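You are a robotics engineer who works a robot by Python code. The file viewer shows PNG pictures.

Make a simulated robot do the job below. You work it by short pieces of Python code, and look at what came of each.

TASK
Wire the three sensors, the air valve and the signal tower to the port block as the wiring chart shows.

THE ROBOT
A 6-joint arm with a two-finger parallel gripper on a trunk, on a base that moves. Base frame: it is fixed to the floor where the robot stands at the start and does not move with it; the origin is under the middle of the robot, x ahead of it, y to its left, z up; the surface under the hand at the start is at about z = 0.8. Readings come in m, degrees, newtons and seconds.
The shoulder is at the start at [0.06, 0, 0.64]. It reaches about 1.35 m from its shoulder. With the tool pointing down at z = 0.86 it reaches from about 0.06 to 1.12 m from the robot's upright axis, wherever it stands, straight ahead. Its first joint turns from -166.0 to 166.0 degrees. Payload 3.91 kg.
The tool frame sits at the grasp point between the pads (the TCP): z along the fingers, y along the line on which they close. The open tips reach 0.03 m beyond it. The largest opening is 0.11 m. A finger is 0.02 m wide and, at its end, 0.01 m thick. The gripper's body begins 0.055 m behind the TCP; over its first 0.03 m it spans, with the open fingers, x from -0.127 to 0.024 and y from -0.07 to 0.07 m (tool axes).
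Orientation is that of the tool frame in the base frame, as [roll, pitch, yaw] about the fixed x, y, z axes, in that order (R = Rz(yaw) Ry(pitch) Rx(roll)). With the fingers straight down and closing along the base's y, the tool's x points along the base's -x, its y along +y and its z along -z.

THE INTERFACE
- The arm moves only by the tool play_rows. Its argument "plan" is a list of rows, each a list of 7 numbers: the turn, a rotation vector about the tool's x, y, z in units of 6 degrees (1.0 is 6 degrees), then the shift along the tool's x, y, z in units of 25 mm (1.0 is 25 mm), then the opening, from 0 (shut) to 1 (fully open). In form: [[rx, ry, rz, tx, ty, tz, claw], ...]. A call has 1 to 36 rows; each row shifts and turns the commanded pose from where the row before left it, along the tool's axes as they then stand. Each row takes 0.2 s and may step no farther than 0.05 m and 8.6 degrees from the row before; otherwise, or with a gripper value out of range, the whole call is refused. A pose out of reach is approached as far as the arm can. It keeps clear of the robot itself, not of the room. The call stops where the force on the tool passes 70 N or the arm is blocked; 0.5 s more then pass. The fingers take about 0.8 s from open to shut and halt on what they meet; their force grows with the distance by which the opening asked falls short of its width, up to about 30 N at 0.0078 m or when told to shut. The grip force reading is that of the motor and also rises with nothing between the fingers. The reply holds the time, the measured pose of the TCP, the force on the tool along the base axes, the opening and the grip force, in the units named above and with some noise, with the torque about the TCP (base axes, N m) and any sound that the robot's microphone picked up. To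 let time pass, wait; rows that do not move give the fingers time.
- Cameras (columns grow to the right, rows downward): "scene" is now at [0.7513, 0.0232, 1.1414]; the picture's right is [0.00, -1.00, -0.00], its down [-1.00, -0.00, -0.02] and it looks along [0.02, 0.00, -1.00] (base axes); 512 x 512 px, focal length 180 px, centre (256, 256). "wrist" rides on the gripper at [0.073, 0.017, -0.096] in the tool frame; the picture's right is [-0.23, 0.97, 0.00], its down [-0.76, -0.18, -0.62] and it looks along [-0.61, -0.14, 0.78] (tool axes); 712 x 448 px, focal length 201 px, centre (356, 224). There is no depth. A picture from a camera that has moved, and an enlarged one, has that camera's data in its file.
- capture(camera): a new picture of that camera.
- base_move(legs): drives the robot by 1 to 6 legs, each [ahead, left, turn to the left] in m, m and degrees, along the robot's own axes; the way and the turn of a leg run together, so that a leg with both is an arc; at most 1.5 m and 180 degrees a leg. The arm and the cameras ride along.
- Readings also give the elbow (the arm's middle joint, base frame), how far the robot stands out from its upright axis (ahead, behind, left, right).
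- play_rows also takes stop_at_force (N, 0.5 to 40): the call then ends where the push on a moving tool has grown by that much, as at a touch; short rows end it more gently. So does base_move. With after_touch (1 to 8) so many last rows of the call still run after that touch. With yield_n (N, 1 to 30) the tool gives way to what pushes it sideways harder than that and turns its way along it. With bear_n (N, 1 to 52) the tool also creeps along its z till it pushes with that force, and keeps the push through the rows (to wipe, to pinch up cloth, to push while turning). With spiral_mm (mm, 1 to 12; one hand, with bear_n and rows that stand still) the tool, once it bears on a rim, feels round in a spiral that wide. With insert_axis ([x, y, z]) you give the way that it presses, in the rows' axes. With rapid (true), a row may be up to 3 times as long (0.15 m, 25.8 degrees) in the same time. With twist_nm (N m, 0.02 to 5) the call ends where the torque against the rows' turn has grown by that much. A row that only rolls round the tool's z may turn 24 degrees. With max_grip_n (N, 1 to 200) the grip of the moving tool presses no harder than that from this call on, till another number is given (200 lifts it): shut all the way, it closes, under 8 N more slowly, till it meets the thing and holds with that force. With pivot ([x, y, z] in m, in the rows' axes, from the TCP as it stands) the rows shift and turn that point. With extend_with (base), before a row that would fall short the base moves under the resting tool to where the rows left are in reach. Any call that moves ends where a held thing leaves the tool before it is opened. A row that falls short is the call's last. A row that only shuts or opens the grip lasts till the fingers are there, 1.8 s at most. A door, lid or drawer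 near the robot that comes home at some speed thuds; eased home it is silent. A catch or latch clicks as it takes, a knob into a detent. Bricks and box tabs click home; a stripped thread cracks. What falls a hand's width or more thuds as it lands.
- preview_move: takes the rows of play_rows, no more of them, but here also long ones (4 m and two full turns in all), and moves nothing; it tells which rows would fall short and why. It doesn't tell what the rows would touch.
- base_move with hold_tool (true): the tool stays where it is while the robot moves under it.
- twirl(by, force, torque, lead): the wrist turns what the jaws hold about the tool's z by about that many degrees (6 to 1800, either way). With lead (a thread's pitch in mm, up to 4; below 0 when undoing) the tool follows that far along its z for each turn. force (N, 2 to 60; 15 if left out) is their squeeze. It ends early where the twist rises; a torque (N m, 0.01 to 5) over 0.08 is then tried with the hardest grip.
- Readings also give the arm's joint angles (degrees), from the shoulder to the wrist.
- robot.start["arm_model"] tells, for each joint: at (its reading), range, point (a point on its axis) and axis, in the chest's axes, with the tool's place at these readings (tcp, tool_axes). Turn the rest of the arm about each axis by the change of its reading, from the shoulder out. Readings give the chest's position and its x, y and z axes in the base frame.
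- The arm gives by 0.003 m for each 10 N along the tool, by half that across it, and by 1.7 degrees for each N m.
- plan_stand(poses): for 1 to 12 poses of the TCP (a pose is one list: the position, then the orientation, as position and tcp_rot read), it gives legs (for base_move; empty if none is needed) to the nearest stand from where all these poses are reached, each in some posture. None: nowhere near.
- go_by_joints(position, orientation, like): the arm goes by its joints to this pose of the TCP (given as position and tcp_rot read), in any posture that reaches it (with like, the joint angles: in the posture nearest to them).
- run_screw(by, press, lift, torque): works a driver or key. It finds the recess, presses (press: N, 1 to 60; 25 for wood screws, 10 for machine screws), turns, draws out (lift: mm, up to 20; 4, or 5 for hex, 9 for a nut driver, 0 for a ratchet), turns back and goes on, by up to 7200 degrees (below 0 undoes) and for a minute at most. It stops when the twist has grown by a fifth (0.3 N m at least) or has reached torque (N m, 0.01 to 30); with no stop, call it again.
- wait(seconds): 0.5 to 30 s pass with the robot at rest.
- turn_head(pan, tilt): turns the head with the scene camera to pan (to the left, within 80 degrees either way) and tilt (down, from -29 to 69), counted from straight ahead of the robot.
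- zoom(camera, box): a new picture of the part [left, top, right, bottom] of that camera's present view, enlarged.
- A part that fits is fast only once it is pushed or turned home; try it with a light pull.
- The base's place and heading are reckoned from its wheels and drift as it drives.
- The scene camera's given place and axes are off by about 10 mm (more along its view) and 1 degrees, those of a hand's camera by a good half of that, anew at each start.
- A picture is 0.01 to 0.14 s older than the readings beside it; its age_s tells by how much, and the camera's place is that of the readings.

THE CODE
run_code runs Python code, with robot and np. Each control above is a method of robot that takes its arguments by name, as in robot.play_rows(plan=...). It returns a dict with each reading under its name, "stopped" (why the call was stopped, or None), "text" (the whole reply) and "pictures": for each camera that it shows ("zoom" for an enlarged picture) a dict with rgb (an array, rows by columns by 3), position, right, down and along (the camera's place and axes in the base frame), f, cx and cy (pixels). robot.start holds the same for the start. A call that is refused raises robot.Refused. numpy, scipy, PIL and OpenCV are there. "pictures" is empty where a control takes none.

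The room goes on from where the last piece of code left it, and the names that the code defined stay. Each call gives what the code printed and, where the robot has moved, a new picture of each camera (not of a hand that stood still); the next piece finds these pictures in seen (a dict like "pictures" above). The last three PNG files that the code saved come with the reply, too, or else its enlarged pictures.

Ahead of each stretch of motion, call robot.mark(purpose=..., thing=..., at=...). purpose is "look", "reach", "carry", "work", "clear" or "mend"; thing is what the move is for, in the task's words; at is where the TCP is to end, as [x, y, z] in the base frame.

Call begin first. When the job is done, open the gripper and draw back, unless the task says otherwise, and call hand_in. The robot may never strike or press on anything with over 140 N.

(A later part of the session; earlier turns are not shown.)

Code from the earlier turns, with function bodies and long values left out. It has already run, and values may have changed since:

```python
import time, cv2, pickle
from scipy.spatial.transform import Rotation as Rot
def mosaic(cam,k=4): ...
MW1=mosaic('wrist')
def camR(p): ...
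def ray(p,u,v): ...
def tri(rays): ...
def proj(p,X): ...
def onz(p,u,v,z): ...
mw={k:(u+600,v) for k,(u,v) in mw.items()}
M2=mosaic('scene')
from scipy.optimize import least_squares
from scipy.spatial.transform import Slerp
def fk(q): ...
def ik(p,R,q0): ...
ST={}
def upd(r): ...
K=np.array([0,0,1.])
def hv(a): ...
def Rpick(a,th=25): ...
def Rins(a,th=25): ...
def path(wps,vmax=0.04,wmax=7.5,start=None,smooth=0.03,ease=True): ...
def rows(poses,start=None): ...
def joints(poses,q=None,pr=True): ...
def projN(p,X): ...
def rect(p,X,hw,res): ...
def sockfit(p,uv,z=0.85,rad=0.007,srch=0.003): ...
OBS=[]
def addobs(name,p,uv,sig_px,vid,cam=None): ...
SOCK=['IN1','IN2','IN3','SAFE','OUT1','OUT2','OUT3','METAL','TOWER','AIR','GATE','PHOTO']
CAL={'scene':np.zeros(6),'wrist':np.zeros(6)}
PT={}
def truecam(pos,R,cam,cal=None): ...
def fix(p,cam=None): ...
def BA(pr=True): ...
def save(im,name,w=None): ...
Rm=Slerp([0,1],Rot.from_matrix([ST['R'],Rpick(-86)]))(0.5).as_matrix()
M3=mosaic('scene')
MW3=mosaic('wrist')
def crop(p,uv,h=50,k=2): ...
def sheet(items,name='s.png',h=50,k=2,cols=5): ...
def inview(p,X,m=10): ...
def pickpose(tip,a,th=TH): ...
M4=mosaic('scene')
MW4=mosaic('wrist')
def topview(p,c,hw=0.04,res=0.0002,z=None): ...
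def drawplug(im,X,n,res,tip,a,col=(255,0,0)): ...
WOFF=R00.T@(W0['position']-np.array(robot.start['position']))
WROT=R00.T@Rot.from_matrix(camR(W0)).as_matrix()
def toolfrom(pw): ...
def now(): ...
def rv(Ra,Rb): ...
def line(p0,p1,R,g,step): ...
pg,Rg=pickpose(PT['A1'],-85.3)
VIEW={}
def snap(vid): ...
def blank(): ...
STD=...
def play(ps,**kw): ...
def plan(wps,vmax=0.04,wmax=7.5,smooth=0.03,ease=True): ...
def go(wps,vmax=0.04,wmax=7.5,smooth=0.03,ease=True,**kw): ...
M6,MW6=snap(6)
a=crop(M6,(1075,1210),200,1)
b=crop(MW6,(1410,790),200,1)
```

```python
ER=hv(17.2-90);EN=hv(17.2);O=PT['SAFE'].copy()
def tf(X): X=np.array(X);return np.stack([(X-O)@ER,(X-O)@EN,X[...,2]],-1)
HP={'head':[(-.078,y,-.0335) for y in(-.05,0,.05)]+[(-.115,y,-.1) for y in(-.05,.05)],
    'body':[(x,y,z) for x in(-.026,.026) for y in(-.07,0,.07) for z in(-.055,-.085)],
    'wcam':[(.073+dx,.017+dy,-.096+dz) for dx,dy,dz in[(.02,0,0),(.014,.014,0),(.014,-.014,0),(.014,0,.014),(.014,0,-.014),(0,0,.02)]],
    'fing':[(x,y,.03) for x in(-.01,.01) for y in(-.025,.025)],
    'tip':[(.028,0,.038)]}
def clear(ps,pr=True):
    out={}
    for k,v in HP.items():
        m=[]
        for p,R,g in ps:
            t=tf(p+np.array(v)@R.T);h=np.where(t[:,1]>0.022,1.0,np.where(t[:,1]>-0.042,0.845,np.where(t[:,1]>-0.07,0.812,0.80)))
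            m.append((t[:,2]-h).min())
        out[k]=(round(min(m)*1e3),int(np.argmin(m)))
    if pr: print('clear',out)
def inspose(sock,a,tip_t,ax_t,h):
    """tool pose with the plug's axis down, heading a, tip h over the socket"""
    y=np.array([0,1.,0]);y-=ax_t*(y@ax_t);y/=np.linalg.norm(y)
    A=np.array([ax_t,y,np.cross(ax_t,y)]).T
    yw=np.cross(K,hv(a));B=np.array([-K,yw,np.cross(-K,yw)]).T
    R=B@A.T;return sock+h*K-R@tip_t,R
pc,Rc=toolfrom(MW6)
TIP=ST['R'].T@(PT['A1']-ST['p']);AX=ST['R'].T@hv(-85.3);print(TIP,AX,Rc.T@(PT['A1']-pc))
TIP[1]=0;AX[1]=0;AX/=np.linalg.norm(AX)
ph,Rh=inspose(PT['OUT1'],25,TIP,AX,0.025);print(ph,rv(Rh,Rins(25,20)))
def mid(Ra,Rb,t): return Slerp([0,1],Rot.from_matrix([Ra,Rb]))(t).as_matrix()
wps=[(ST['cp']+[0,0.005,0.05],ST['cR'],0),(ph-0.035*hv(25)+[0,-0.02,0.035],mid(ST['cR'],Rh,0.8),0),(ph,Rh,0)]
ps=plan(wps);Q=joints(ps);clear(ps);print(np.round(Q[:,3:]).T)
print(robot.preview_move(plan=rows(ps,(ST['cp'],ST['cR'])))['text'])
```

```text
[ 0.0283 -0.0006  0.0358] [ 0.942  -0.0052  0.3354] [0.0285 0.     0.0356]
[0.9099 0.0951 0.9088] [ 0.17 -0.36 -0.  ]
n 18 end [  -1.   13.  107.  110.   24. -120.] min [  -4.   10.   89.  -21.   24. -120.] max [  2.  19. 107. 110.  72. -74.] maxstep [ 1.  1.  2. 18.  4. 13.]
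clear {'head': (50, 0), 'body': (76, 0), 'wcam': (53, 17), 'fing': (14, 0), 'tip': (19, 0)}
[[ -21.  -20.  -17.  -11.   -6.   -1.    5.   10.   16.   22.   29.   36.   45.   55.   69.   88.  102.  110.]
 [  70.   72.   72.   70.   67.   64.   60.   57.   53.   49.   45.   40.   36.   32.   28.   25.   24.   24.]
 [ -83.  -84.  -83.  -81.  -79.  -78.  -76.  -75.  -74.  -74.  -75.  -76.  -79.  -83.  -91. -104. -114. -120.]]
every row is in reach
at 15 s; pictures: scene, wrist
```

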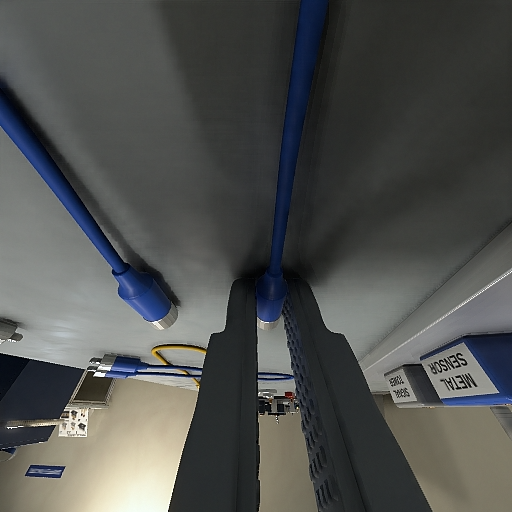

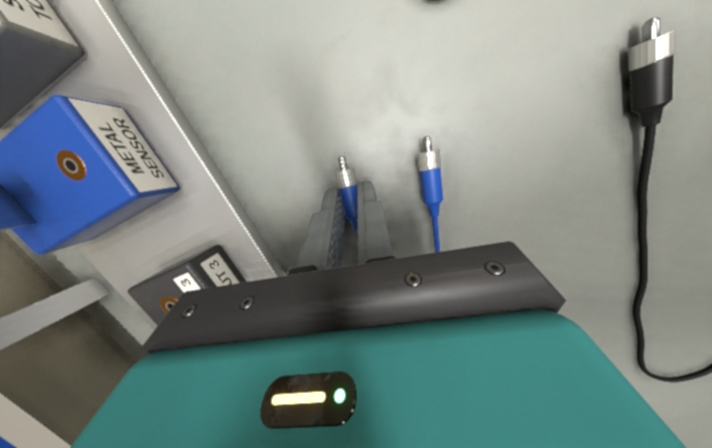

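```python
robot.mark(purpose='carry',thing='blue lead, first plug, to OUT 1',at=list(ph-0.035*K))
r=go(wps,wmax=6.5)
M7,MW7=snap(7)
a=crop(M7,(1075,1210),250,1);b=crop(MW7,(1410,690),250,1);save(np.hstack([a,b]),'s.png')
```

```text
t 20.1 p [0.9086 0.0956 0.9086] err mm [-1.3  0.5 -0.2] deg [-0.17 -0.19  0.14] F [0.6, 0.0, -0.1]  w 0.0126 30.5 q [  -1.1   12.3  107.3  109.9   24.  -120.3]
at 20 s; pictures: scene, wrist, s.png
```

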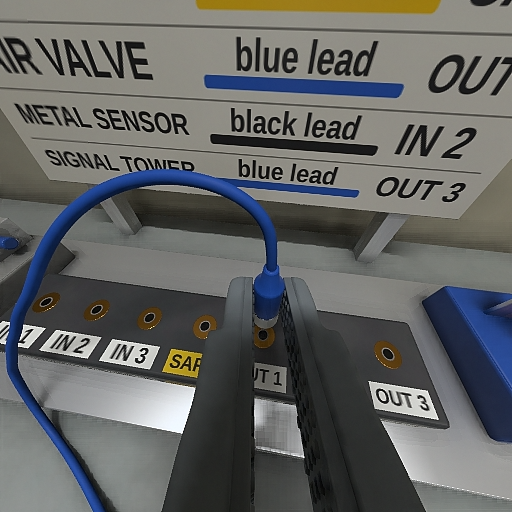

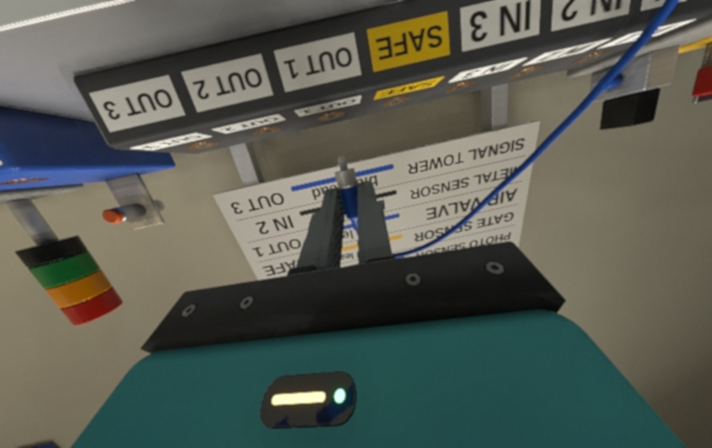

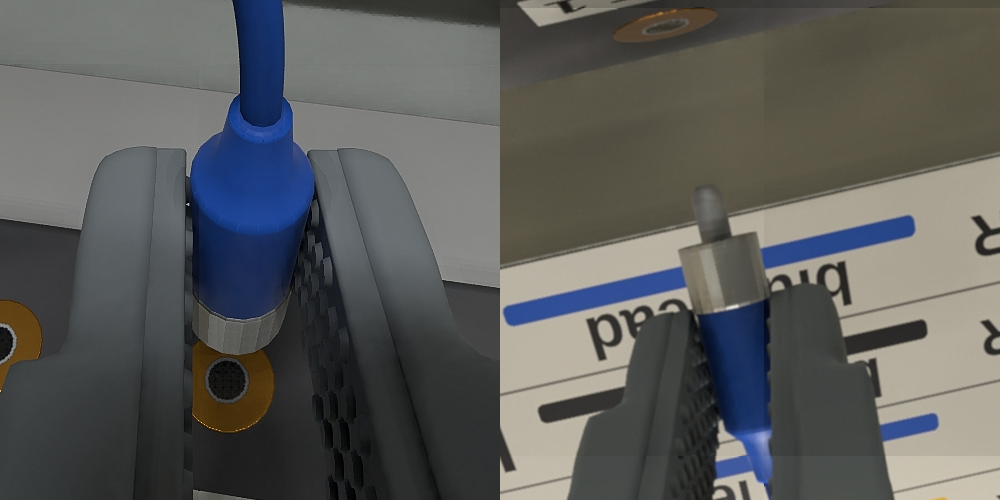

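```python
P1=np.array([0.6395,0.023,1.1166]);R1=toolfrom(MW1)[1]
MT={c:(R1.T@(p['position']-P1),R1.T@Rot.from_matrix(camR(p)).as_matrix()) for c,p in(('scene',M2),('wrist',MW1))}
VIEW[3]=dict(p=np.array([0.7447,-0.0041,1.0008]),R=Rot.from_rotvec(np.radians([-0.03,-0.17,-0.21])).as_matrix()@Rm,scene=M3,wrist=MW3)
VIEW[4]=dict(p=np.array([0.8239,-0.0236,0.8912]),R=Rot.from_euler('xyz',[179.9,-20.1,-85.1],degrees=True).as_matrix(),scene=M4,wrist=MW4)
def remount(v):
    V=VIEW[v]
    for c in('scene','wrist'):
        if c not in V: continue
        p=V[c];p.setdefault('given',(p['position'].copy(),camR(p).copy()))
        p['position']=V['p']+V['R']@MT[c][0];p['right'],p['down'],p['along']=(V['R']@MT[c][1]).T;p['v']=v
for v in VIEW: remount(v)
for o in OBS:
    o['pic']=o['v'];v={'M3':3,'MW3':3,'M4':4,'MW4':4}.get(o['v'],1);o['v']=v
    if v!=1: p=VIEW[v][o['cam']];o['pos']=p['position'];o['R']=camR(p)
def addobs(name,p,uv,sig_px,v=None):
    v=p['v'];OBS.append(dict(n=name,cam=p['cam'],pos=np.array(p['position']),R=camR(p),xy=np.array([(uv[0]-p['cx'])/p['f'],(uv[1]-p['cy'])/p['f']]),s=sig_px/p['f'],v=v,pic=p['cam']+str(v)))
VP={1:(P1,R1)};DV={}
def BA(pr=True,sp=5e-4,sr=1.2e-3,show=None):
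    for v in VIEW: VP[v]=(VIEW[v]['p'],VIEW[v]['R'])
    names=sorted({o['n'] for o in OBS if len({b['pic'] for b in OBS if b['n']==o['n']})>1})
    ob=[o for o in OBS if o['n'] in names];views=sorted({o['v'] for o in ob})
    X0=[]
    for n in names:
        rs=[]
        for o in ob:
            if o['n']==n:
                a,R=truecam(o['pos'],o['R'],o['cam']);d=R@np.r_[o['xy'],1];rs.append((a,d/np.linalg.norm(d)))
        X0.append(PT.get(n,tri(rs)[0]))
    pos=np.array([o['pos'] for o in ob]);RR=np.array([o['R'] for o in ob]);xy=np.array([o['xy'] for o in ob]);sg=np.array([o['s'] for o in ob])
    ci=np.array([o['cam']=='wrist' for o in ob]).astype(int);ni=np.array([names.index(o['n']) for o in ob]);vi=np.array([views.index(o['v']) for o in ob])
    tp=np.array([VP[o['v']][0] for o in ob]);nN=len(names)
    SV=np.array([[sp*(3 if v==3 else 1)]*3+[sr*(2 if v==3 else 1)]*3 for v in views])
    si=[i for i,n in enumerate(names) if n in SOCK]
    def f(x,raw=False):
        c=x[:12].reshape(2,6);X=x[12:12+3*nN].reshape(-1,3);V=x[12+3*nN:].reshape(-1,6)
        Xv=tp+Rot.from_rotvec(V[vi,3:]).inv().apply(X[ni]-tp-V[vi,:3]);d=c[ci]
        q=np.einsum('nji,nj->ni',RR,Xv-pos)-d[:,:3];q=Rot.from_rotvec(d[:,3:]).inv().apply(q)
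        e=(q[:,:2]/q[:,2:]-xy)/sg[:,None]
        if raw: return e
        return np.r_[e.ravel(),(c/np.array([[.01,.01,.015,.02,.02,.02],[.006,.006,.009,.012,.012,.012]])).ravel(),(V/SV).ravel(),(X[si,2]-X[si,2].mean())/7e-4]
    s=least_squares(f,np.r_[CAL['scene'],CAL['wrist'],np.ravel(X0),np.ravel([DV.get(v,np.zeros(6)) for v in views])],x_scale=1e-3,loss='soft_l1',f_scale=2)
    CAL['scene']=s.x[:6];CAL['wrist']=s.x[6:12];sd=np.sqrt(np.diag(np.linalg.inv(s.jac.T@s.jac)))
    for i,n in enumerate(names): PT[n]=s.x[12+3*i:15+3*i]
    for v,d in zip(views,s.x[12+3*nN:].reshape(-1,6)): DV[v]=d
    e=f(s.x,True)
    if pr:
        print('rms',round(np.sqrt((e**2).mean()),2),'worst',[(ob[i]['n'],ob[i]['pic'],np.round(e[i],1)) for i in np.argsort(-np.abs(e).max(1))[:3]])
        for j,c in enumerate(CAL): print(c,np.round(CAL[c][:3]*1e3,1),np.round(np.degrees(CAL[c][3:]),2),'sd',np.round(sd[6*j:6*j+3]*1e3,1),np.round(np.degrees(sd[6*j+3:6*j+6]),2))
        for i,n in enumerate(names):
            if n in (SOCK if show is None else show): print(n,PT[n],np.round(sd[12+3*i:15+3*i]*1e3,1))
        for v in views[-6:]: print('view',v,np.round(DV[v][:3]*1e3,1),np.round(np.degrees(DV[v][3:]),2))
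PLUGGED=set()
def autosock(v,names=None,thr=0.06,srch=0.003):
    for c in('scene','wrist'):
        p=VIEW[v][c];fp=fix(p)
        for n in names or SOCK:
            if n in PLUGGED or n not in PT or not inview(fp,PT[n],25): continue
            d=fp['position']-PT[n]
            if d[2]/np.linalg.norm(d)<0.12 or np.linalg.norm(d)>0.5: continue
            u0=proj(fp,PT[n]);u,cst=sockfit(fp,u0,z=PT[n][2],srch=srch,rad=0.0055)
            if cst<thr:
                addobs(n,p,u,1.0);print(c[0]+str(v),n,np.round(u-u0,1),round(cst,3),end='; ')
    print()
PT['PHOTO']=onz(fix(MW1),*mw['PHOTO'],0.845)
for v in (5,7): autosock(v)
BA(show=SOCK+['A1','A2'])
```

```text
w5 OUT1 [-12.2  -3.8] 0.051; w5 METAL [  4.6 -11.8] 0.007; 
s7 IN1 [-6.8 -4.7] 0.008; s7 IN2 [-1.9 -4.8] 0.008; s7 IN3 [-2.  -4.9] 0.008; s7 SAFE [-2.7 -4.9] 0.01; s7 OUT2 [ 6.3 26.1] 0.006; s7 OUT3 [-4.3 -2.4] 0.007; w7 IN1 [-45.2  14.1] 0.018; 
rms 2.43 worst [('IN1', 'wrist7', array([27.9,  1.7])), ('OUT2', 'M1', array([0.8, 8.3])), ('B2', 'MW4', array([-5.4, -2. ]))]
scene [ -6.7   1.2 -12.3] [ 0.38  1.   -0.52] sd [0.6 0.4 0.3] [0.09 0.06 0.03]
wrist [ 4.2  4.3 -2.7] [ 1.14 -0.18 -0.1 ] sd [0.8 0.6 0.3] [0.1  0.06 0.05]
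A1 [ 0.8272 -0.0573  0.8089] [0.7 0.7 1.1]
A2 [ 0.7718 -0.0616  0.8087] [0.6 0.7 1.1]
AIR [0.8472 0.3419 0.8456] [0.8 1.  0.9]
GATE [0.824  0.4183 0.8456] [0.8 1.2 0.9]
IN1 [0.8834 0.2652 0.8453] [0.7 0.7 0.7]
IN2 [0.8954 0.2252 0.8457] [0.7 0.7 0.8]
IN3 [0.9076 0.1851 0.8457] [0.8 0.6 0.8]
METAL [ 0.9737 -0.073   0.8453] [1.  0.6 0.7]
OUT1 [0.9321 0.1047 0.8463] [0.9 0.5 0.7]
OUT2 [0.9389 0.064  0.8502] [0.9 0.5 1. ]
OUT3 [0.9567 0.0253 0.8449] [0.9 0.5 0.7]
SAFE [0.9198 0.1452 0.8456] [0.8 0.5 0.9]
TOWER [ 1.0005 -0.1595  0.845 ] [1.1 0.8 0.8]
view 1 [0.2 0.1 0.1] [ 0.02 -0.04 -0.07]
view 3 [-0.4  0.3  0.2] [ 0.    0.08 -0.05]
view 4 [ 0.7 -0.3 -0.3] [ 0.05  0.   -0.06]
view 5 [-0.9  0.5  0.2] [-0.08 -0.03  0.12]
view 7 [-0.1 -0.3  0.1] [-0.01  0.01  0.06]
at 20 s; pictures: none, as the robot has not moved
```

```python
OBS[:]=[o for o in OBS if o['pic'] not in('wrist5','scene7','wrist7')]
def ringok(fp,u,z):
    X=onz(fp,u[0],u[1],z);a=np.linspace(0,2*np.pi,24,endpoint=False)
    def samp(r):
        uv=(projN(fp,X+r*np.stack([np.cos(a),np.sin(a),0*a],-1))-.5).astype(np.float32)
        return cv2.remap(fp['rgb'],uv[None,:,0],uv[None,:,1],cv2.INTER_LINEAR)[0].astype(float)
    c=samp(0.0052);d=samp(0.001)
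    return ((c[:,0]>c[:,1]*1.15)&(c[:,0]>c[:,2]*1.4)).mean()>0.75 and d.max(1).mean()<c[:,0].mean()
def autosock(v,names=None,thr=0.12,srch=0.003,cams=('scene','wrist')):
    for c in cams:
        p=VIEW[v][c];fp=fix(p)
        for n in names or SOCK:
            if n in PLUGGED or n not in PT or not inview(fp,PT[n],25): continue
            d=fp['position']-PT[n];el=d[2]/np.linalg.norm(d)
            if el<0.12 or np.linalg.norm(d)>0.5: continue
            u0=proj(fp,PT[n]);u,cst=sockfit(fp,u0,z=PT[n][2],srch=srch*(2 if el<0.3 else 1),rad=0.0048)
            if cst<thr and ringok(fp,u,PT[n][2]):
                addobs(n,p,u,1.0);print(c[0]+str(v),n,np.round(u-u0,1),round(cst,3),end='; ')
    print()
BA(pr=False)
for v in (5,7): autosock(v)
BA(show=SOCK+['A1','A2'])
def tcam(c):
    o,R=truecam(MT[c][0],MT[c][1],c);return o,R
print(tcam('scene')[0],tcam('wrist')[0])
```

```text
w5 METAL [ -3.8 -11.5] 0.006; 
s7 IN1 [ 2.7 -4.4] 0.008; s7 IN2 [ 1.8 -4.1] 0.008; s7 IN3 [ 0.7 -4.5] 0.007; s7 SAFE [-0.2 -4.7] 0.008; s7 OUT1 [-1.8 -4.8] 0.056; s7 OUT3 [-5.3 -4.7] 0.007; w7 IN2 [-6.9  0.8] 0.068; w7 IN3 [-6.5  1. ] 0.066; w7 SAFE [-6.1  1.4] 0.059; w7 OUT1 [-5.4  1.7] 0.084; w7 OUT2 [-3.9  1.7] 0.079; w7 OUT3 [-1.8  3. ] 0.102; 
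rms 0.6 worst [('OUT3', 'scene7', array([2.7, 0.3])), ('B1', 'MW4', array([-2.1, -0.4])), ('A1', 'M4', array([-2. , -0.3]))]
scene [ -5.2   1.6 -12.2] [ 0.48  0.92 -0.56] sd [0.6 0.4 0.3] [0.09 0.05 0.03]
wrist [ 1.9  2.2 -2.4] [ 0.85 -0.03 -0.21] sd [0.7 0.5 0.3] [0.09 0.05 0.05]
A1 [ 0.8279 -0.0586  0.8081] [0.7 0.7 1.1]
A2 [ 0.7724 -0.063   0.8079] [0.6 0.7 1.1]
AIR [0.847  0.3417 0.8447] [0.8 1.  0.9]
GATE [0.8234 0.4182 0.8447] [0.8 1.2 0.9]
IN1 [0.8832 0.265  0.8448] [0.7 0.8 0.8]
IN2 [0.8956 0.2249 0.8446] [0.8 0.6 0.7]
IN3 [0.9079 0.1846 0.8447] [0.8 0.5 0.7]
METAL [ 0.9745 -0.0739  0.8452] [1.  0.6 0.7]
OUT1 [0.9325 0.1043 0.8449] [0.8 0.5 0.7]
OUT2 [0.9447 0.064  0.845 ] [0.9 0.5 0.7]
OUT3 [0.9571 0.024  0.8448] [0.9 0.5 0.7]
SAFE [0.9202 0.1444 0.8448] [0.8 0.5 0.7]
TOWER [ 1.0009 -0.1598  0.8449] [1.1 0.8 0.8]
view 1 [ 0.4 -0.   0.1] [ 0.02 -0.02 -0.01]
view 3 [-0.6  0.4  0.2] [-0.02  0.12 -0.02]
view 4 [-0.  -0.6 -0.2] [ 0.01 -0.03 -0.04]
view 5 [0.1 0.8 0.1] [-0.   -0.    0.03]
view 7 [-0.4 -0.1 -0. ] [-0.    0.01  0.01]
[-0.0585  0.0052 -0.037 ] [ 0.0714  0.019  -0.098 ]
at 20 s; pictures: none, as the robot has not moved
```

```python
def toolpic(p):
    o,R=tcam(p['cam']);q=dict(p);q['position']=o;q['right'],q['down'],q['along']=R.T;return q
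DIM=dict(rp=.0025,s1=.0100,rc=.0066,s2=.0205,rb=.0064,s3=.042,s4=.0535,r4=.0027)
def contours(p,tip,ax,kind,D=None):
    """3D contour pieces (lists of points) of a plug seen from picture p; ax points to the tip"""
    D=D or DIM;o=p['position'];w=o-tip;w=w-ax*(w@ax);dist=np.linalg.norm(w);w/=dist;v=np.cross(ax,w);C=[]
    def side(s0,s1,r,sg,n=6):
        c=r/dist;return np.array([tip-s*ax+r*(c*w+sg*np.sqrt(1-c*c)*v) for s in np.linspace(s0,s1,n)])
    def ring(s,r,a0,a1,n=9): return np.array([tip-s*ax+r*(np.cos(a)*w+np.sin(a)*v) for a in np.radians(np.linspace(a0,a1,n))])
    def cap():
        c=tip-D['rp']*ax;d=(o-c)/np.linalg.norm(o-c);e=ax-d*(ax@d);e/=np.linalg.norm(e);f=np.cross(d,e)
        return np.array([c+D['rp']*(np.cos(a)*e+np.sin(a)*f) for a in np.radians(np.linspace(-75,75,7))])
    if kind=='hw':
        C+=[cap(),side(.003,.008,D['rp'],1),side(.003,.008,D['rp'],-1),side(.011,.019,D['rc'],1),side(.011,.019,D['rc'],-1),ring(D['s2'],D['rc'],-55,55),ring(D['s1'],D['rc'],35,70,4),ring(D['s1'],D['rc'],-70,-35,4)]
    if kind=='hs':
        C+=[ring(D['s1'],D['rc'],-55,55,11),ring(D['s2'],D['rc'],-50,50,11),ring(D['s4'],D['r4'],65,125,4),ring(D['s4'],D['r4'],-125,-65,4),ring(D['s3'],D['rb'],95,120,4),ring(D['s3'],D['rb'],-120,-95,4),ring(D['s4'],.002,-60,60,5)]
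    if kind=='all':
        C+=[cap(),side(.003,.008,D['rp'],1,4),side(.003,.008,D['rp'],-1,4),side(.011,.019,D['rc'],1),side(.011,.019,D['rc'],-1),ring(D['s2'],D['rc'],-55,55,11),side(.022,.041,D['rb'],1,10),side(.022,.041,D['rb'],-1,10)]
    return C
def axv(a,b,ax0):
    e=np.cross(ax0,[0.3,0.9,0.1]) if abs(ax0@[0.3,0.9,0.1])<0.8 else np.cross(ax0,[1,0,0]);e/=np.linalg.norm(e);x=ax0+a*e+b*np.cross(ax0,e);return x/np.linalg.norm(x)
def fitplug(pics,tip,ax,prior=None,rng=(12,8,5,3,3),free=()):
    ims=[cv2.GaussianBlur(p['rgb'],(0,0),1.0).astype(np.float32) for p,k in pics];D=dict(DIM)
    for N in rng:
        T=[]
        for (p,k),im in zip(pics,ims):
            for c in contours(p,tip,ax,k,D):
                uv=projN(p,c);t=np.gradient(uv,axis=0);nr=np.stack([t[:,1],-t[:,0]],1);nr/=np.linalg.norm(nr,axis=1)[:,None]
                s=np.arange(-N-1,N+1.01,0.5);g=(uv[:,None]+s[None,:,None]*nr[:,None]-.5).astype(np.float32)
                I=np.log(cv2.remap(im,g[...,0],g[...,1],cv2.INTER_LINEAR)+15);G=np.linalg.norm(I[:,4:]-I[:,:-4],axis=2)
                G=G*np.exp(-0.5*(s[2:-2]/(1.2*N))**2);G=G+0.7*G.mean(0);j=G.argmax(1)
                T.append((uv+s[2:-2][j][:,None]*nr,nr))
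        def f(x):
            t=tip+x[:3];a=axv(x[3],x[4],ax);DD=dict(D)
            for i,kk in enumerate(free): DD[kk]=D[kk]+x[5+i]
            C=[(p,c) for p,k in pics for c in contours(p,t,a,k,DD)]
            e=np.concatenate([((projN(p,c)-q)*nr).sum(1) for (p,c),(q,nr) in zip(C,T)])
            return np.r_[e,prior(t,a) if prior else [],x[:3]/0.01,x[3:5]/0.3,x[5:]/0.002]
        s=least_squares(f,np.zeros(5+len(free)),x_scale=1e-3,loss='cauchy',f_scale=1.5)
        tip=tip+s.x[:3];ax=axv(s.x[3],s.x[4],ax)
        for i,kk in enumerate(free): D[kk]+=s.x[5+i]
    return tip,ax,np.median(np.abs(s.fun)),D
def showfit(pics,tip,ax,h=160,k=1,D=None,extra=[]):
    out=[]
    for p,kind in pics:
        c0=proj(p,tip-0.02*ax);im=crop(p,c0,h,k).copy()
        for c in contours(p,tip,ax,kind,D):
            for u in (projN(p,c)-c0+h)*k-.5: cv2.circle(im,tuple(np.round(u*16).astype(int)),16,(255,0,0),-1,cv2.LINE_AA,4)
        out.append(im)
    return np.hstack(out)
pics=[(toolpic(M7),'hs'),(toolpic(MW7),'hw')]
t,a,e,D=fitplug(pics,TIP,AX,free=('rp','s1','rc','s2','s4','s3'));print(t,a,np.degrees(np.arctan2(a[2],a[0])),e,{k:round(v*1e3,2) for k,v in D.items()})
save(showfit(pics,t,a,h=150,k=2,D=D),'s.png')
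pics6=[(toolpic(M6),'hs'),(toolpic(MW6),'hw')]
t6,a6,e,D6=fitplug(pics6,TIP,AX,free=('rp','s1','rc','s2','s4','s3'));print(t6,a6,np.degrees(np.arctan2(a6[2],a6[0])),e,{k:round(v*1e3,2) for k,v in D6.items()})
```

```text
[ 0.0277 -0.0018  0.0364] [ 0.9529 -0.0071  0.3034] 17.659690077256123 0.3901238851250771 {'rp': np.float64(2.59), 's1': np.float64(8.03), 'rc': np.float64(6.99), 's2': np.float64(19.5), 'rb': 6.4, 's3': np.float64(40.17), 's4': np.float64(50.18), 'r4': 2.7}
[ 0.0276 -0.002   0.0364] [ 0.9293 -0.0326  0.3679] 21.598833104624898 0.5070727607294847 {'rp': np.float64(0.72), 's1': np.float64(8.15), 'rc': np.float64(6.94), 's2': np.float64(19.37), 'rb': 6.4, 's3': np.float64(42.35), 's4': np.float64(53.84), 'r4': 2.7}
at 20 s; pictures: s.png
```

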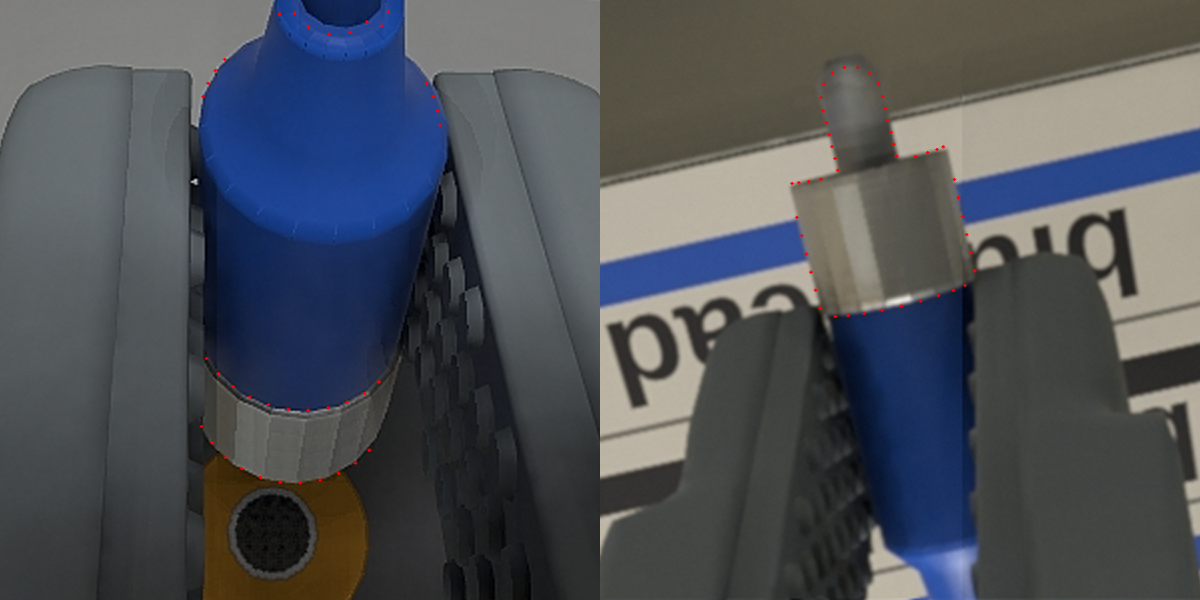

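```python
DIM.update(rp=.0026,s1=.0090,rc=.0068,s2=.020,s3=.042,s4=.053)
TIP=np.array([0.0283,-0.0019,0.0366]);AX=np.array([np.cos(np.radians(19.7)),0,np.sin(np.radians(19.7))])
def snap(vid,k=4):
    s=mosaic('scene',k);w=mosaic('wrist',k)
    VIEW[vid]=dict(p=ST['p'].copy(),R=ST['R'].copy(),scene=s,wrist=w,w=ST['w']);remount(vid);return s,w
def sockhere(n,v):
    """the socket's place as this view's hand reading has it"""
    d=DV.get(v,np.zeros(6));p=VIEW[v]['p'];return p+Rot.from_rotvec(d[3:]).inv().apply(PT[n]-p-d[:3])
SK=sockhere('OUT1',7);print(SK, 'tip now',ST['p']+ST['R']@TIP)
pi,Ri=inspose(SK,25,TIP,AX,0.003)
r=go([(pi,Ri,0)],vmax=0.008)
print('tip-sock mm',np.round((ST['p']+ST['R']@TIP-SK)*1e3,1))
M8,MW8=snap(8)
def closeup(v,n=None,name='s.png'):
    out=[]
    for c in('scene','wrist'):
        p=toolpic(VIEW[v][c]);c0=proj(p,TIP-0.008*AX);im=crop(p,c0,120,2).copy()
        def mk(X,col): cv2.drawMarker(im,tuple(np.round((proj(p,X)-c0+120)*2-.5).astype(int)),col,cv2.MARKER_CROSS,9,1)
        mk(TIP,(255,0,0))
        if n: mk(VIEW[v]['R'].T@(sockhere(n,v)-VIEW[v]['p']),(0,255,0))
        out.append(im)
    save(np.hstack(out),name)
autosock(8);BA(show=['OUT1']);SK=sockhere('OUT1',8);print('tip-sock mm',np.round((ST['p']+ST['R']@TIP-SK)*1e3,1))
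closeup(8,'OUT1')
```

```text
[0.9329 0.1044 0.8449] tip now [0.9322 0.1044 0.8697]
t 21.5 p [0.9094 0.0955 0.8855] err mm [-0.1 -0.  -1.4] deg [-0.08 -0.37  0.04] F [0.9, -0.1, -0.2]  w 0.0126 29.9 q [  -1.2   13.2  108.6  114.6   24.8 -125.3]
tip-sock mm [ 0.1 -0.1  1.8]
s8 IN1 [23.1 -3.6] 0.008; s8 IN2 [19.7 -3.9] 0.008; s8 IN3 [15.9 -4.1] 0.008; s8 SAFE [11.7 -4.2] 0.007; s8 OUT3 [-5.9 -5.6] 0.007; 
rms 0.59 worst [('B1', 'MW4', array([-2.2, -0.3])), ('OUT3', 'scene7', array([2.1, 0.5])), ('OUT3', 'wrist7', array([ 2.1, -1.9]))]
scene [ -5.2   1.4 -12. ] [ 0.49  0.92 -0.56] sd [0.6 0.4 0.3] [0.09 0.05 0.03]
wrist [ 1.8  1.8 -2.4] [ 0.83 -0.02 -0.21] sd [0.6 0.5 0.3] [0.09 0.05 0.05]
OUT1 [0.9334 0.1042 0.844 ] [0.8 0.5 0.7]
view 1 [ 0.5 -0.1  0.2] [ 0.03 -0.01 -0.04]
view 3 [-0.4  0.3  0.2] [-0.02  0.12 -0.03]
view 4 [ 0.3 -0.7 -0.4] [ 0.01 -0.04 -0.04]
view 5 [ 0.1  0.7 -0. ] [-0.    0.    0.03]
view 7 [ 0.1 -0.2 -0.5] [-0.    0.   -0.01]
view 8 [-1.2  0.3  1. ] [-0.01 -0.    0.05]
tip-sock mm [-1.5  0.3  3.6]
at 22 s; pictures: scene, wrist, s.png
```

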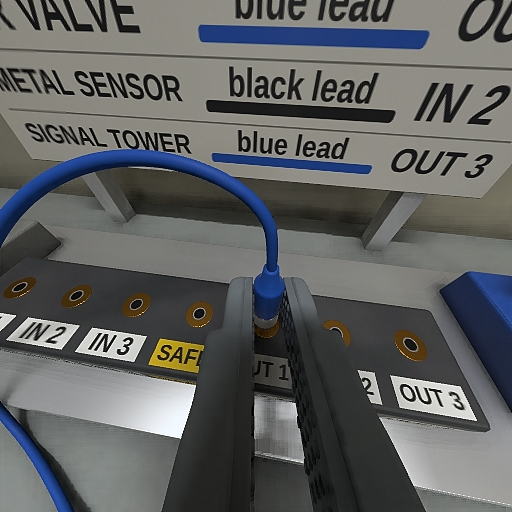

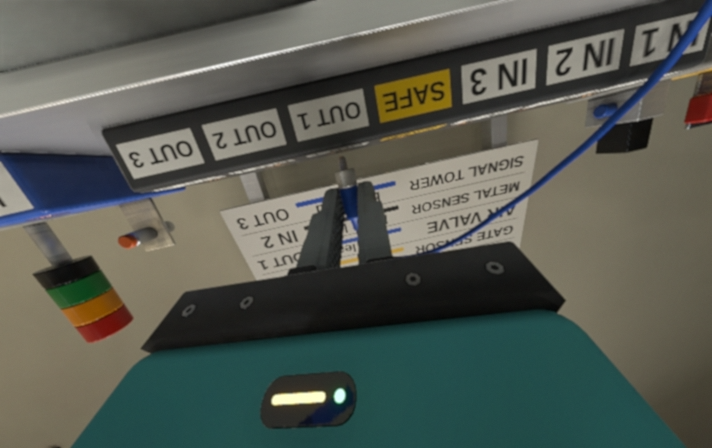

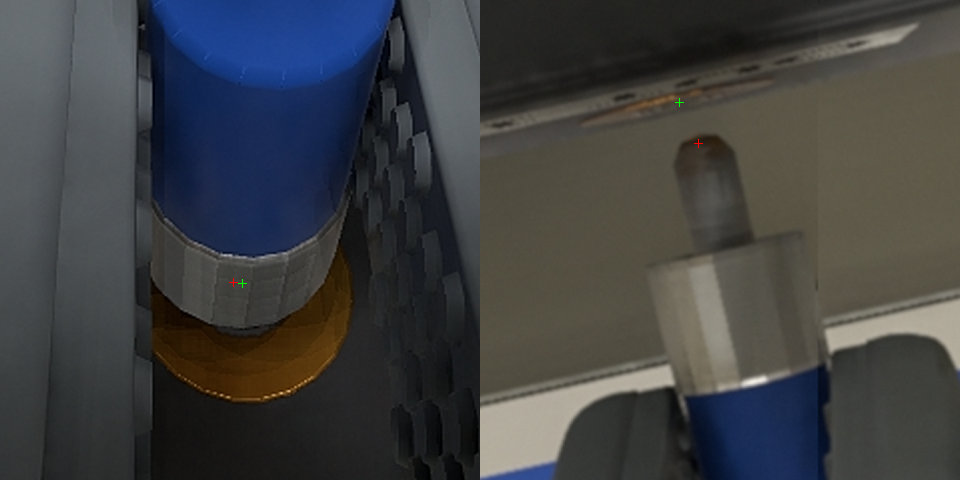

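```python
BA(pr=False,sp=1.2e-3);SK=sockhere('OUT1',8);d=SK-(ST['p']+ST['R']@TIP);print(d*1e3)
c0=ST['cp']+d   # commanded pose with the pin's tip at the socket's mouth
robot.mark(purpose='work',thing='blue lead, first plug, into OUT 1',at=list(c0-0.009*K))
ps=[(c0+0.002*K,ST['cR'],0)]*2+line(c0+0.002*K,c0-0.013*K,ST['cR'],0,0.001)
r=play(ps,stop_at_force=10)
print('depth mm',(c0[2]-ST['p'][2])*1e3, r['ft_torque'])
time.sleep(2.2);snap(9);closeup(9,'OUT1')
```

```text
[ 1.4213 -0.5106 -3.7577]
t 25.0 p [0.9089 0.0952 0.8786] err mm [-2.1  0.2  8.5] deg [ 0.24 -0.88  0.33] F [-1.1, 0.8, 2.6]  w 0.0126 30.3 q [  -1.    13.7  109.1  117.2   25.9 -128.2]
  > stopped in row 15: the force on the tool changed by as much as was asked; the commanded pose now lies on the row's line, as far along as the tool got
depth mm 4.507496560482549 [0.05, -0.03, -0.01]
at 25 s; pictures: scene, wrist, s.png
```

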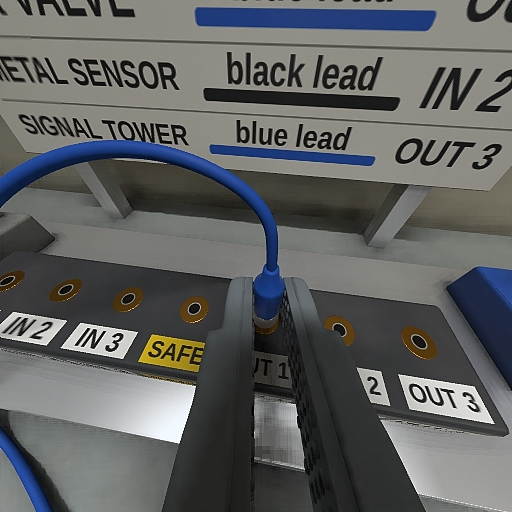

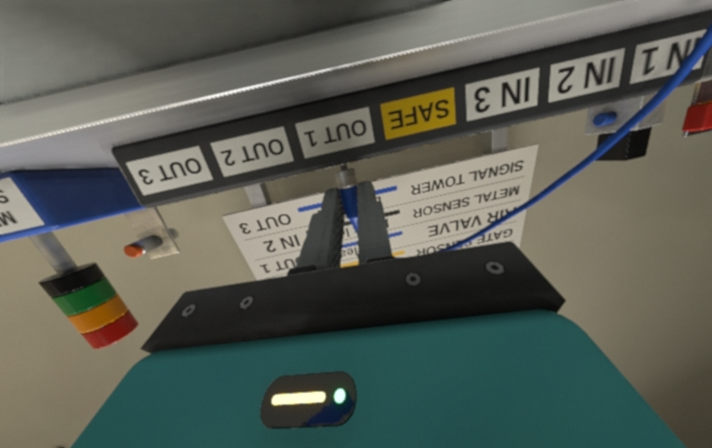

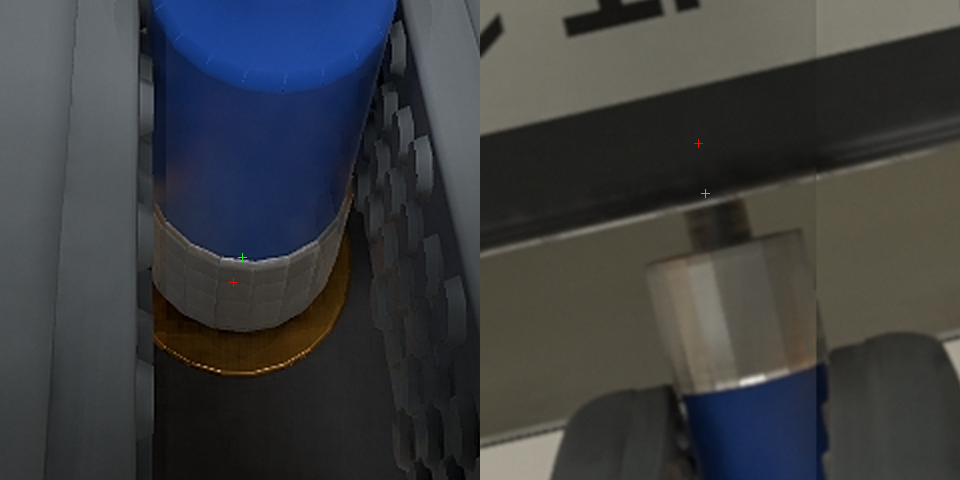

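```python
print(ST['cp'],c0)
ps=line(ST['cp'],ST['cp']-0.020*K,ST['cR'],0,0.0013)
r=play(ps,stop_at_force=22)
print('depth mm',(c0[2]-ST['p'][2])*1e3, r['ft_torque'])
time.sleep(2.2);snap(10);closeup(10,'OUT1')
```

```text
[0.911  0.095  0.8786] [0.911  0.095  0.8831]
t 28.0 p [0.9087 0.0955 0.8727] err mm [-2.3  0.5 14.1] deg [ 0.33 -0.62 -0.01] F [-3.5, 0.1, 3.1]  w 0.0126 29.9 q [  -1.1   13.9  109.3  117.9   25.7 -128.7]
  > heard: snap
  > stopped in row 13: the force on the tool changed by as much as was asked; the commanded pose now lies on the row's line, as far along as the tool got
depth mm 10.407496560482565 [0.05, 0.01, 0.02]
at 28 s; pictures: scene, wrist, s.png
```

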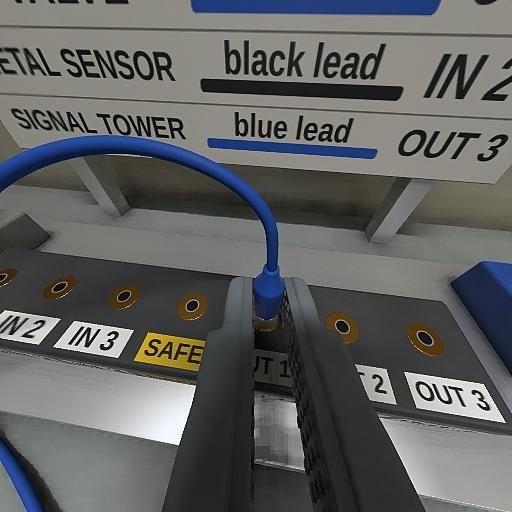

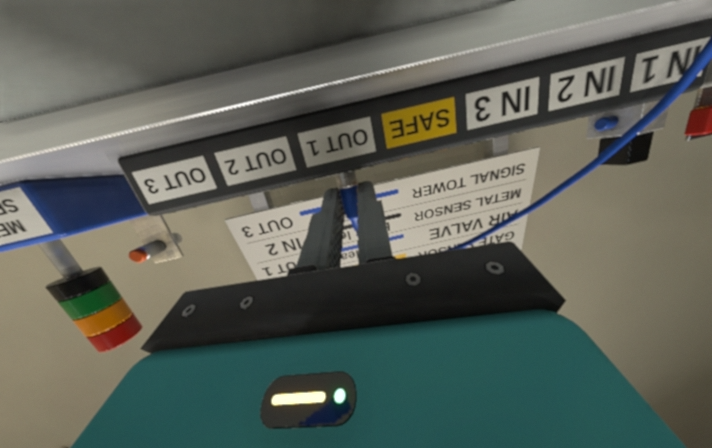

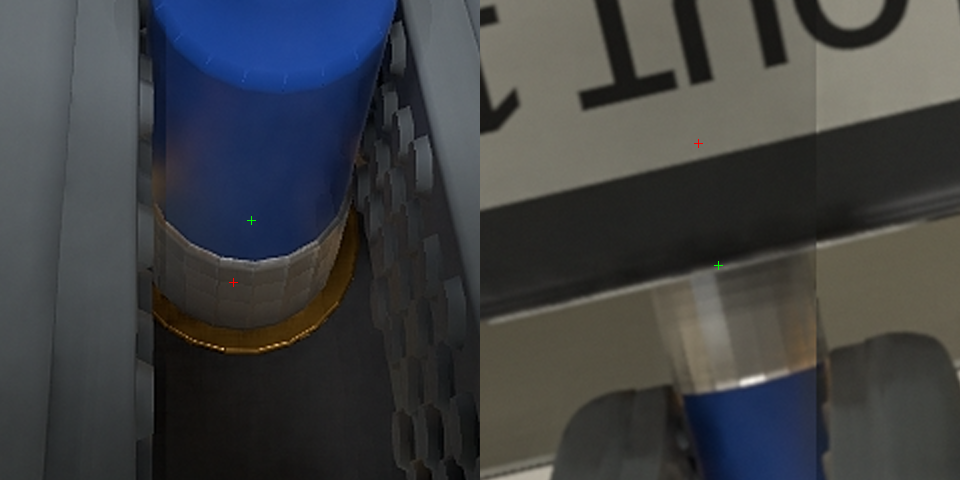

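```python
z0=ST['p'][2];cs=ST['cp'].copy()
robot.mark(purpose='work',thing='blue lead in OUT 1, light pull',at=list(cs+0.001*K))
ps=line(cs,cs+0.0024*K,ST['cR'],0,0.0012);ps+=[ps[-1]]*3
r=play(ps);print('rose mm',(ST['p'][2]-z0)*1e3)
```

```text
t 29.1 p [0.9091 0.0956 0.8731] err mm [-1.9  0.6 -2. ] deg [-0.03  0.32  0.08] F [-0.5, 0.7, -5.0] [-0.23, 1.48, -4.11] w 0.0126 30.2 q [  -1.1   13.8  109.   115.9   25.2 -126.6]
rose mm 0.39999999999995595
at 29 s; pictures: scene, wrist
```

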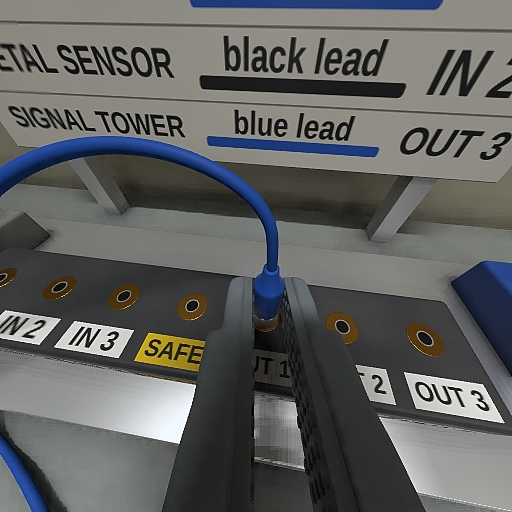

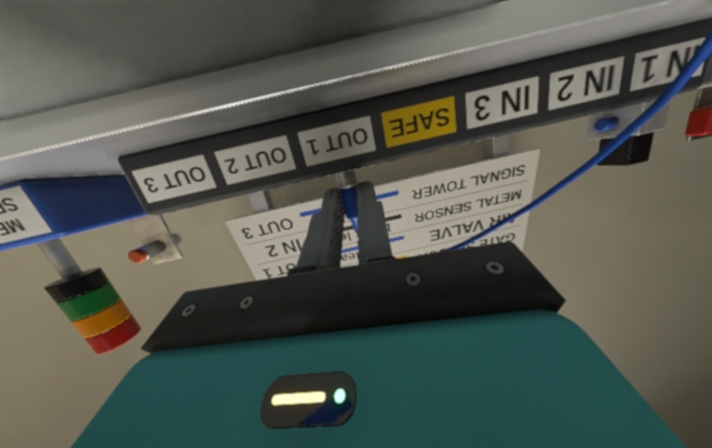

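```python
PLUGGED.add('OUT1')
ZA=0.8075; ZT=0.8321
GO=0.3
def release(a,g=0.24):
    c=ST['cp']-0.0012*K;R=ST['cR']
    return [(c,R,0.08),(c,R,g),(c,R,g),(c-0.006*hv(a)+0.002*K,R,g)]
def planfrom(ps,wps,**kw): return ps+path(wps,start=ps[-1],**kw)
pg,Rg=pickpose(PT['A2'],-85)
ps=release(25);c=ps[-1][0]
ps=planfrom(ps,[(c-0.04*hv(25)+0.025*K,ST['cR'],GO),(pg+[0.01,0.01,0.09],mid(ST['cR'],Rg,0.8),GO),(pg+0.06*K,Rg,GO)],wmax=6.8,smooth=0.02)
joints(ps);clear(ps)
robot.mark(purpose='clear',thing='blue lead in OUT 1',at=list(ps[7][0]))
r=play(ps[:7]) if False else None
robot.mark(purpose='reach',thing='blue lead, second plug',at=list(pg))
r=play(ps)
time.sleep(2.2);snap(11)
def plugsheet(v,tip,a,name='s.png',hw=0.04):
    ims=[]
    for c in('scene','wrist'):
        im,X,n,res=topview(VIEW[v][c],tip-0.027*hv(a),hw=hw,res=hw/200,z=tip[2]);drawplug(im,X,n,res,tip,a);ims.append(im)
    save(np.hstack(ims),name)
plugsheet(11,PT['A2'],-85)
```

```text
n 24 end [ -4.  12.  96. -21.  73. -85.] min [  -4.    8.   95.  -21.   25. -127.] max [  3.  14. 111. 116.  73. -77.] maxstep [ 1.  2.  2. 16.  4. 10.]
clear {'head': (98, 23), 'body': (68, 0), 'wcam': (19, 0), 'fing': (9, 0), 'tip': (-10, 0)}
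t 34.5 p [ 0.7685 -0.0256  0.8919] err mm [-0.9 -0.3 -1.2] deg [-0.28 -0.21  0.07] F [0.5, -0.2, 0.4]  w 0.0327 0.0 q [ -3.7  11.6  96.2 -21.3  72.6 -84.7]
at 35 s; pictures: scene, wrist, s.png
```

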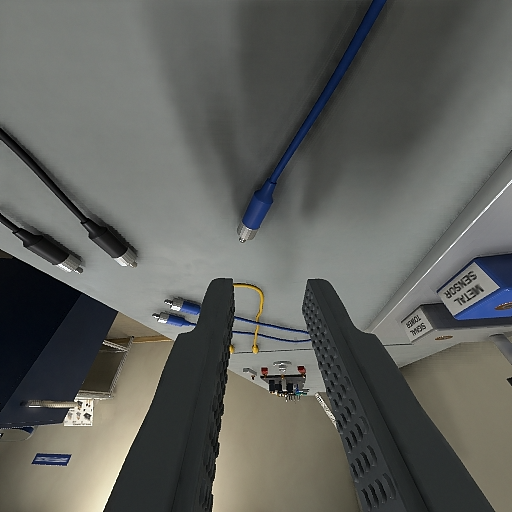

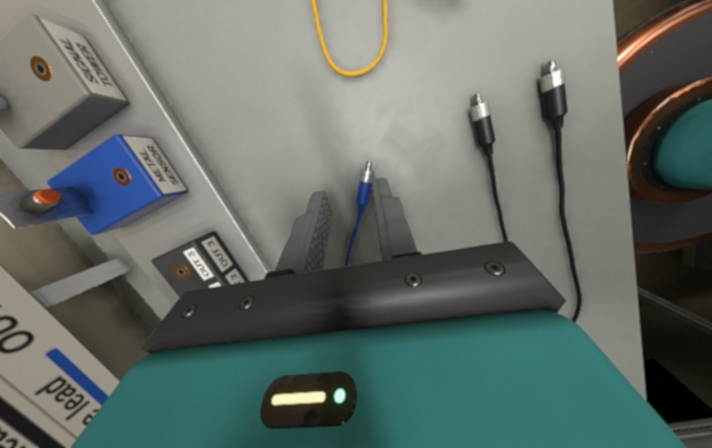

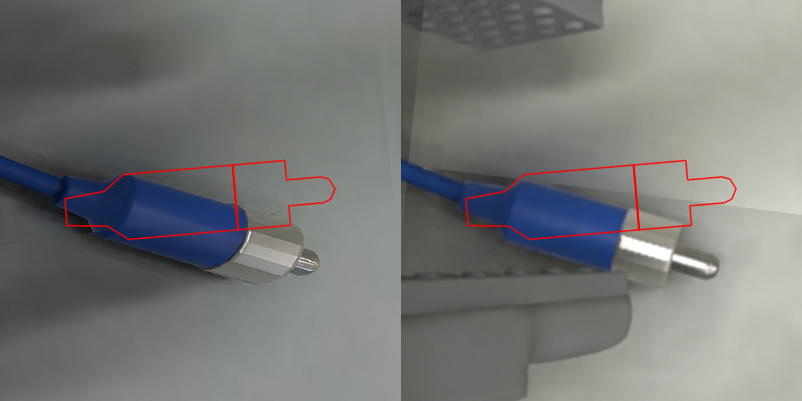

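```python
for v,V in VIEW.items():
    pos,Rc=V['wrist']['given'];R=Rot.from_matrix(Rc).as_matrix()@WROT.T
    print(v,np.round((pos-R@WOFF-V['p'])*1e3,1),rv(R,V['R']),np.round(DV.get(v,np.zeros(6))[:3]*1e3,1))
def settle():
    a,Ra=now();time.sleep(2.2);b,Rb=now()
    ST['p']=ST['p']+b-a;ST['R']=Rb@Ra.T@ST['R'];print('settled by',np.round((b-a)*1e3,1),'err to cmd',np.round((ST['p']-ST['cp'])*1e3,1))
def lying(v,tip,a,cams=('scene','wrist'),name='s.png',rng=(12,8,5,3,3)):
    pics=[(fix(VIEW[v][c]),'all') for c in cams]
    pr=(lambda t,x:[(t[2]-ZA)/(0.001 if len(cams)>1 else 1e-5),x[2]/(0.02 if len(cams)>1 else 1e-4)])
    t,x,e,D=fitplug(pics,np.array(tip),hv(a),prior=pr,rng=rng)
    a=np.degrees(np.arctan2(x[1],x[0]));print('tip',t,'heading',round(a,1),'pitch',round(np.degrees(np.arcsin(x[2])),1),'res',round(e,2))
    save(showfit(pics,t,x,h=170,k=1),name);return t,a
def fromtop(c,u,v,hw=0.04): return np.array([c[0]-(v-200)*hw/200,c[1]-(u-200)*hw/200,ZA])
c=PT['A2']-0.027*hv(-85);t0=fromtop(c,318,269);t1=fromtop(c,63,193)
def head(t0,t1): return np.degrees(np.arctan2(t0[1]-t1[1],t0[0]-t1[0]))
tA,aA=lying(11,t0,head(t0,t1))
```

```text
5 [0.3 0.5 1.2] [ 0.07 -0.05  0.24] [-0.1  0.9 -0.2]
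6 [ 0.5  0.2 -0.1] [ 0.06 -0.    0.12] [0. 0. 0.]
7 [-0.3 -0.9 -1.6] [-0.12  0.03  0.03] [ 0.  -0.2 -0.4]
3 [-1.5 -1.5  1.1] [ 0.04 -0.02  0.23] [-0.3  0.4 -0.1]
4 [ 1.6 -0.2  0. ] [0.03 0.22 0.14] [ 0.2 -0.7 -0.7]
8 [-1.3 -1.6 -0.4] [-0.05  0.08  0.11] [-1.2  0.3  1.2]
9 [-1.1 -1.6 -1. ] [-0.03 -0.11  0.01] [0. 0. 0.]
10 [-0.5 -1.   0.1] [-0.17 -0.02  0.04] [0. 0. 0.]
11 [ 0.3 -0.   1.4] [-0.03  0.2  -0.  ] [0. 0. 0.]
tip [ 0.7567 -0.0593  0.8053] heading -107.5 pitch -2.6 res 0.75
at 35 s; pictures: s.png
```

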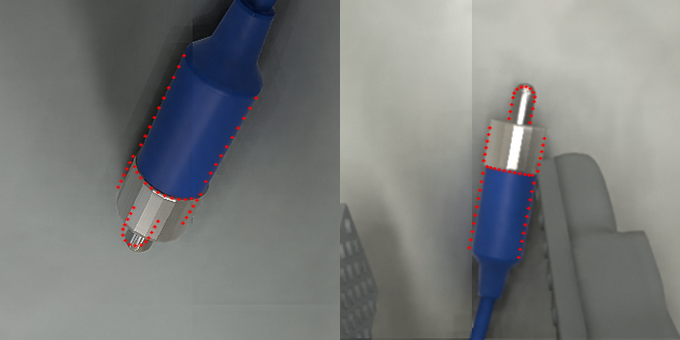

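```python
DIM['rb']=0.0066
def grab(tip,a,dz=0.0):
    pg,Rg=pickpose(np.r_[tip[:2],ZA],a);pg[2]=0.832+dz
    ps=plan([(pg+0.018*K,Rg,GO),(pg+0.001*K,Rg,GO)],vmax=0.018,wmax=7,smooth=0.008)
    ps+=[(pg,Rg,GO),(pg,Rg,GO),(pg,Rg,0),(pg,Rg,0)]
    return play(ps)
def inhand(v,tip=None,ax=None,name='s.png',show=True):
    pics=[(toolpic(VIEW[v]['scene']),'hs'),(toolpic(VIEW[v]['wrist']),'hw')]
    t,a,e,D=fitplug(pics,TIP0 if tip is None else tip,AX0 if ax is None else ax,prior=lambda t,a:[(t[1]+0.0019)/5e-4,a[1]/0.01],rng=(16,10,6,4,3))
    print('in hand: tip',t,'pitch',round(np.degrees(np.arctan2(a[2],a[0])),1),'ay',round(a[1],3),'res',round(e,2))
    if show: save(showfit(pics,t,a,h=170,k=1),name)
    return t,a
TIP0=TIP.copy();AX0=AX.copy()
robot.mark(purpose='reach',thing='blue lead, second plug',at=list(pickpose(tA,-107)[0]))
r=grab(tA+[0,-0.0007,0],-107)
settle();snap(12)
for v in (6,7,8): inhand(v,show=False)
TIP,AX=inhand(12)
```

```text
t 37.0 p [ 0.7667 -0.0238  0.8328] err mm [-1.2 -0.5  0.8] deg [-0.12 -0.06 -0.07] F [0.3, 0.0, 0.4] [0.19, 0.1, 0.25] w 0.012 30.6 q [ -3.4  15.4  97.4 -19.5  75.  -63. ]
settled by [0. 0. 0.] err to cmd [-1.2 -0.5  0.8]
in hand: tip [ 0.0288 -0.0017  0.0367] pitch 19.9 ay 0.029 res 0.67
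in hand: tip [ 0.0286 -0.0018  0.0368] pitch 18.7 ay -0.001 res 0.52
in hand: tip [ 0.0286 -0.0018  0.0369] pitch 18.9 ay -0.0 res 0.7
in hand: tip [ 0.0266 -0.0017  0.0377] pitch 22.0 ay 0.011 res 0.88
at 37 s; pictures: scene, wrist, s.png
```

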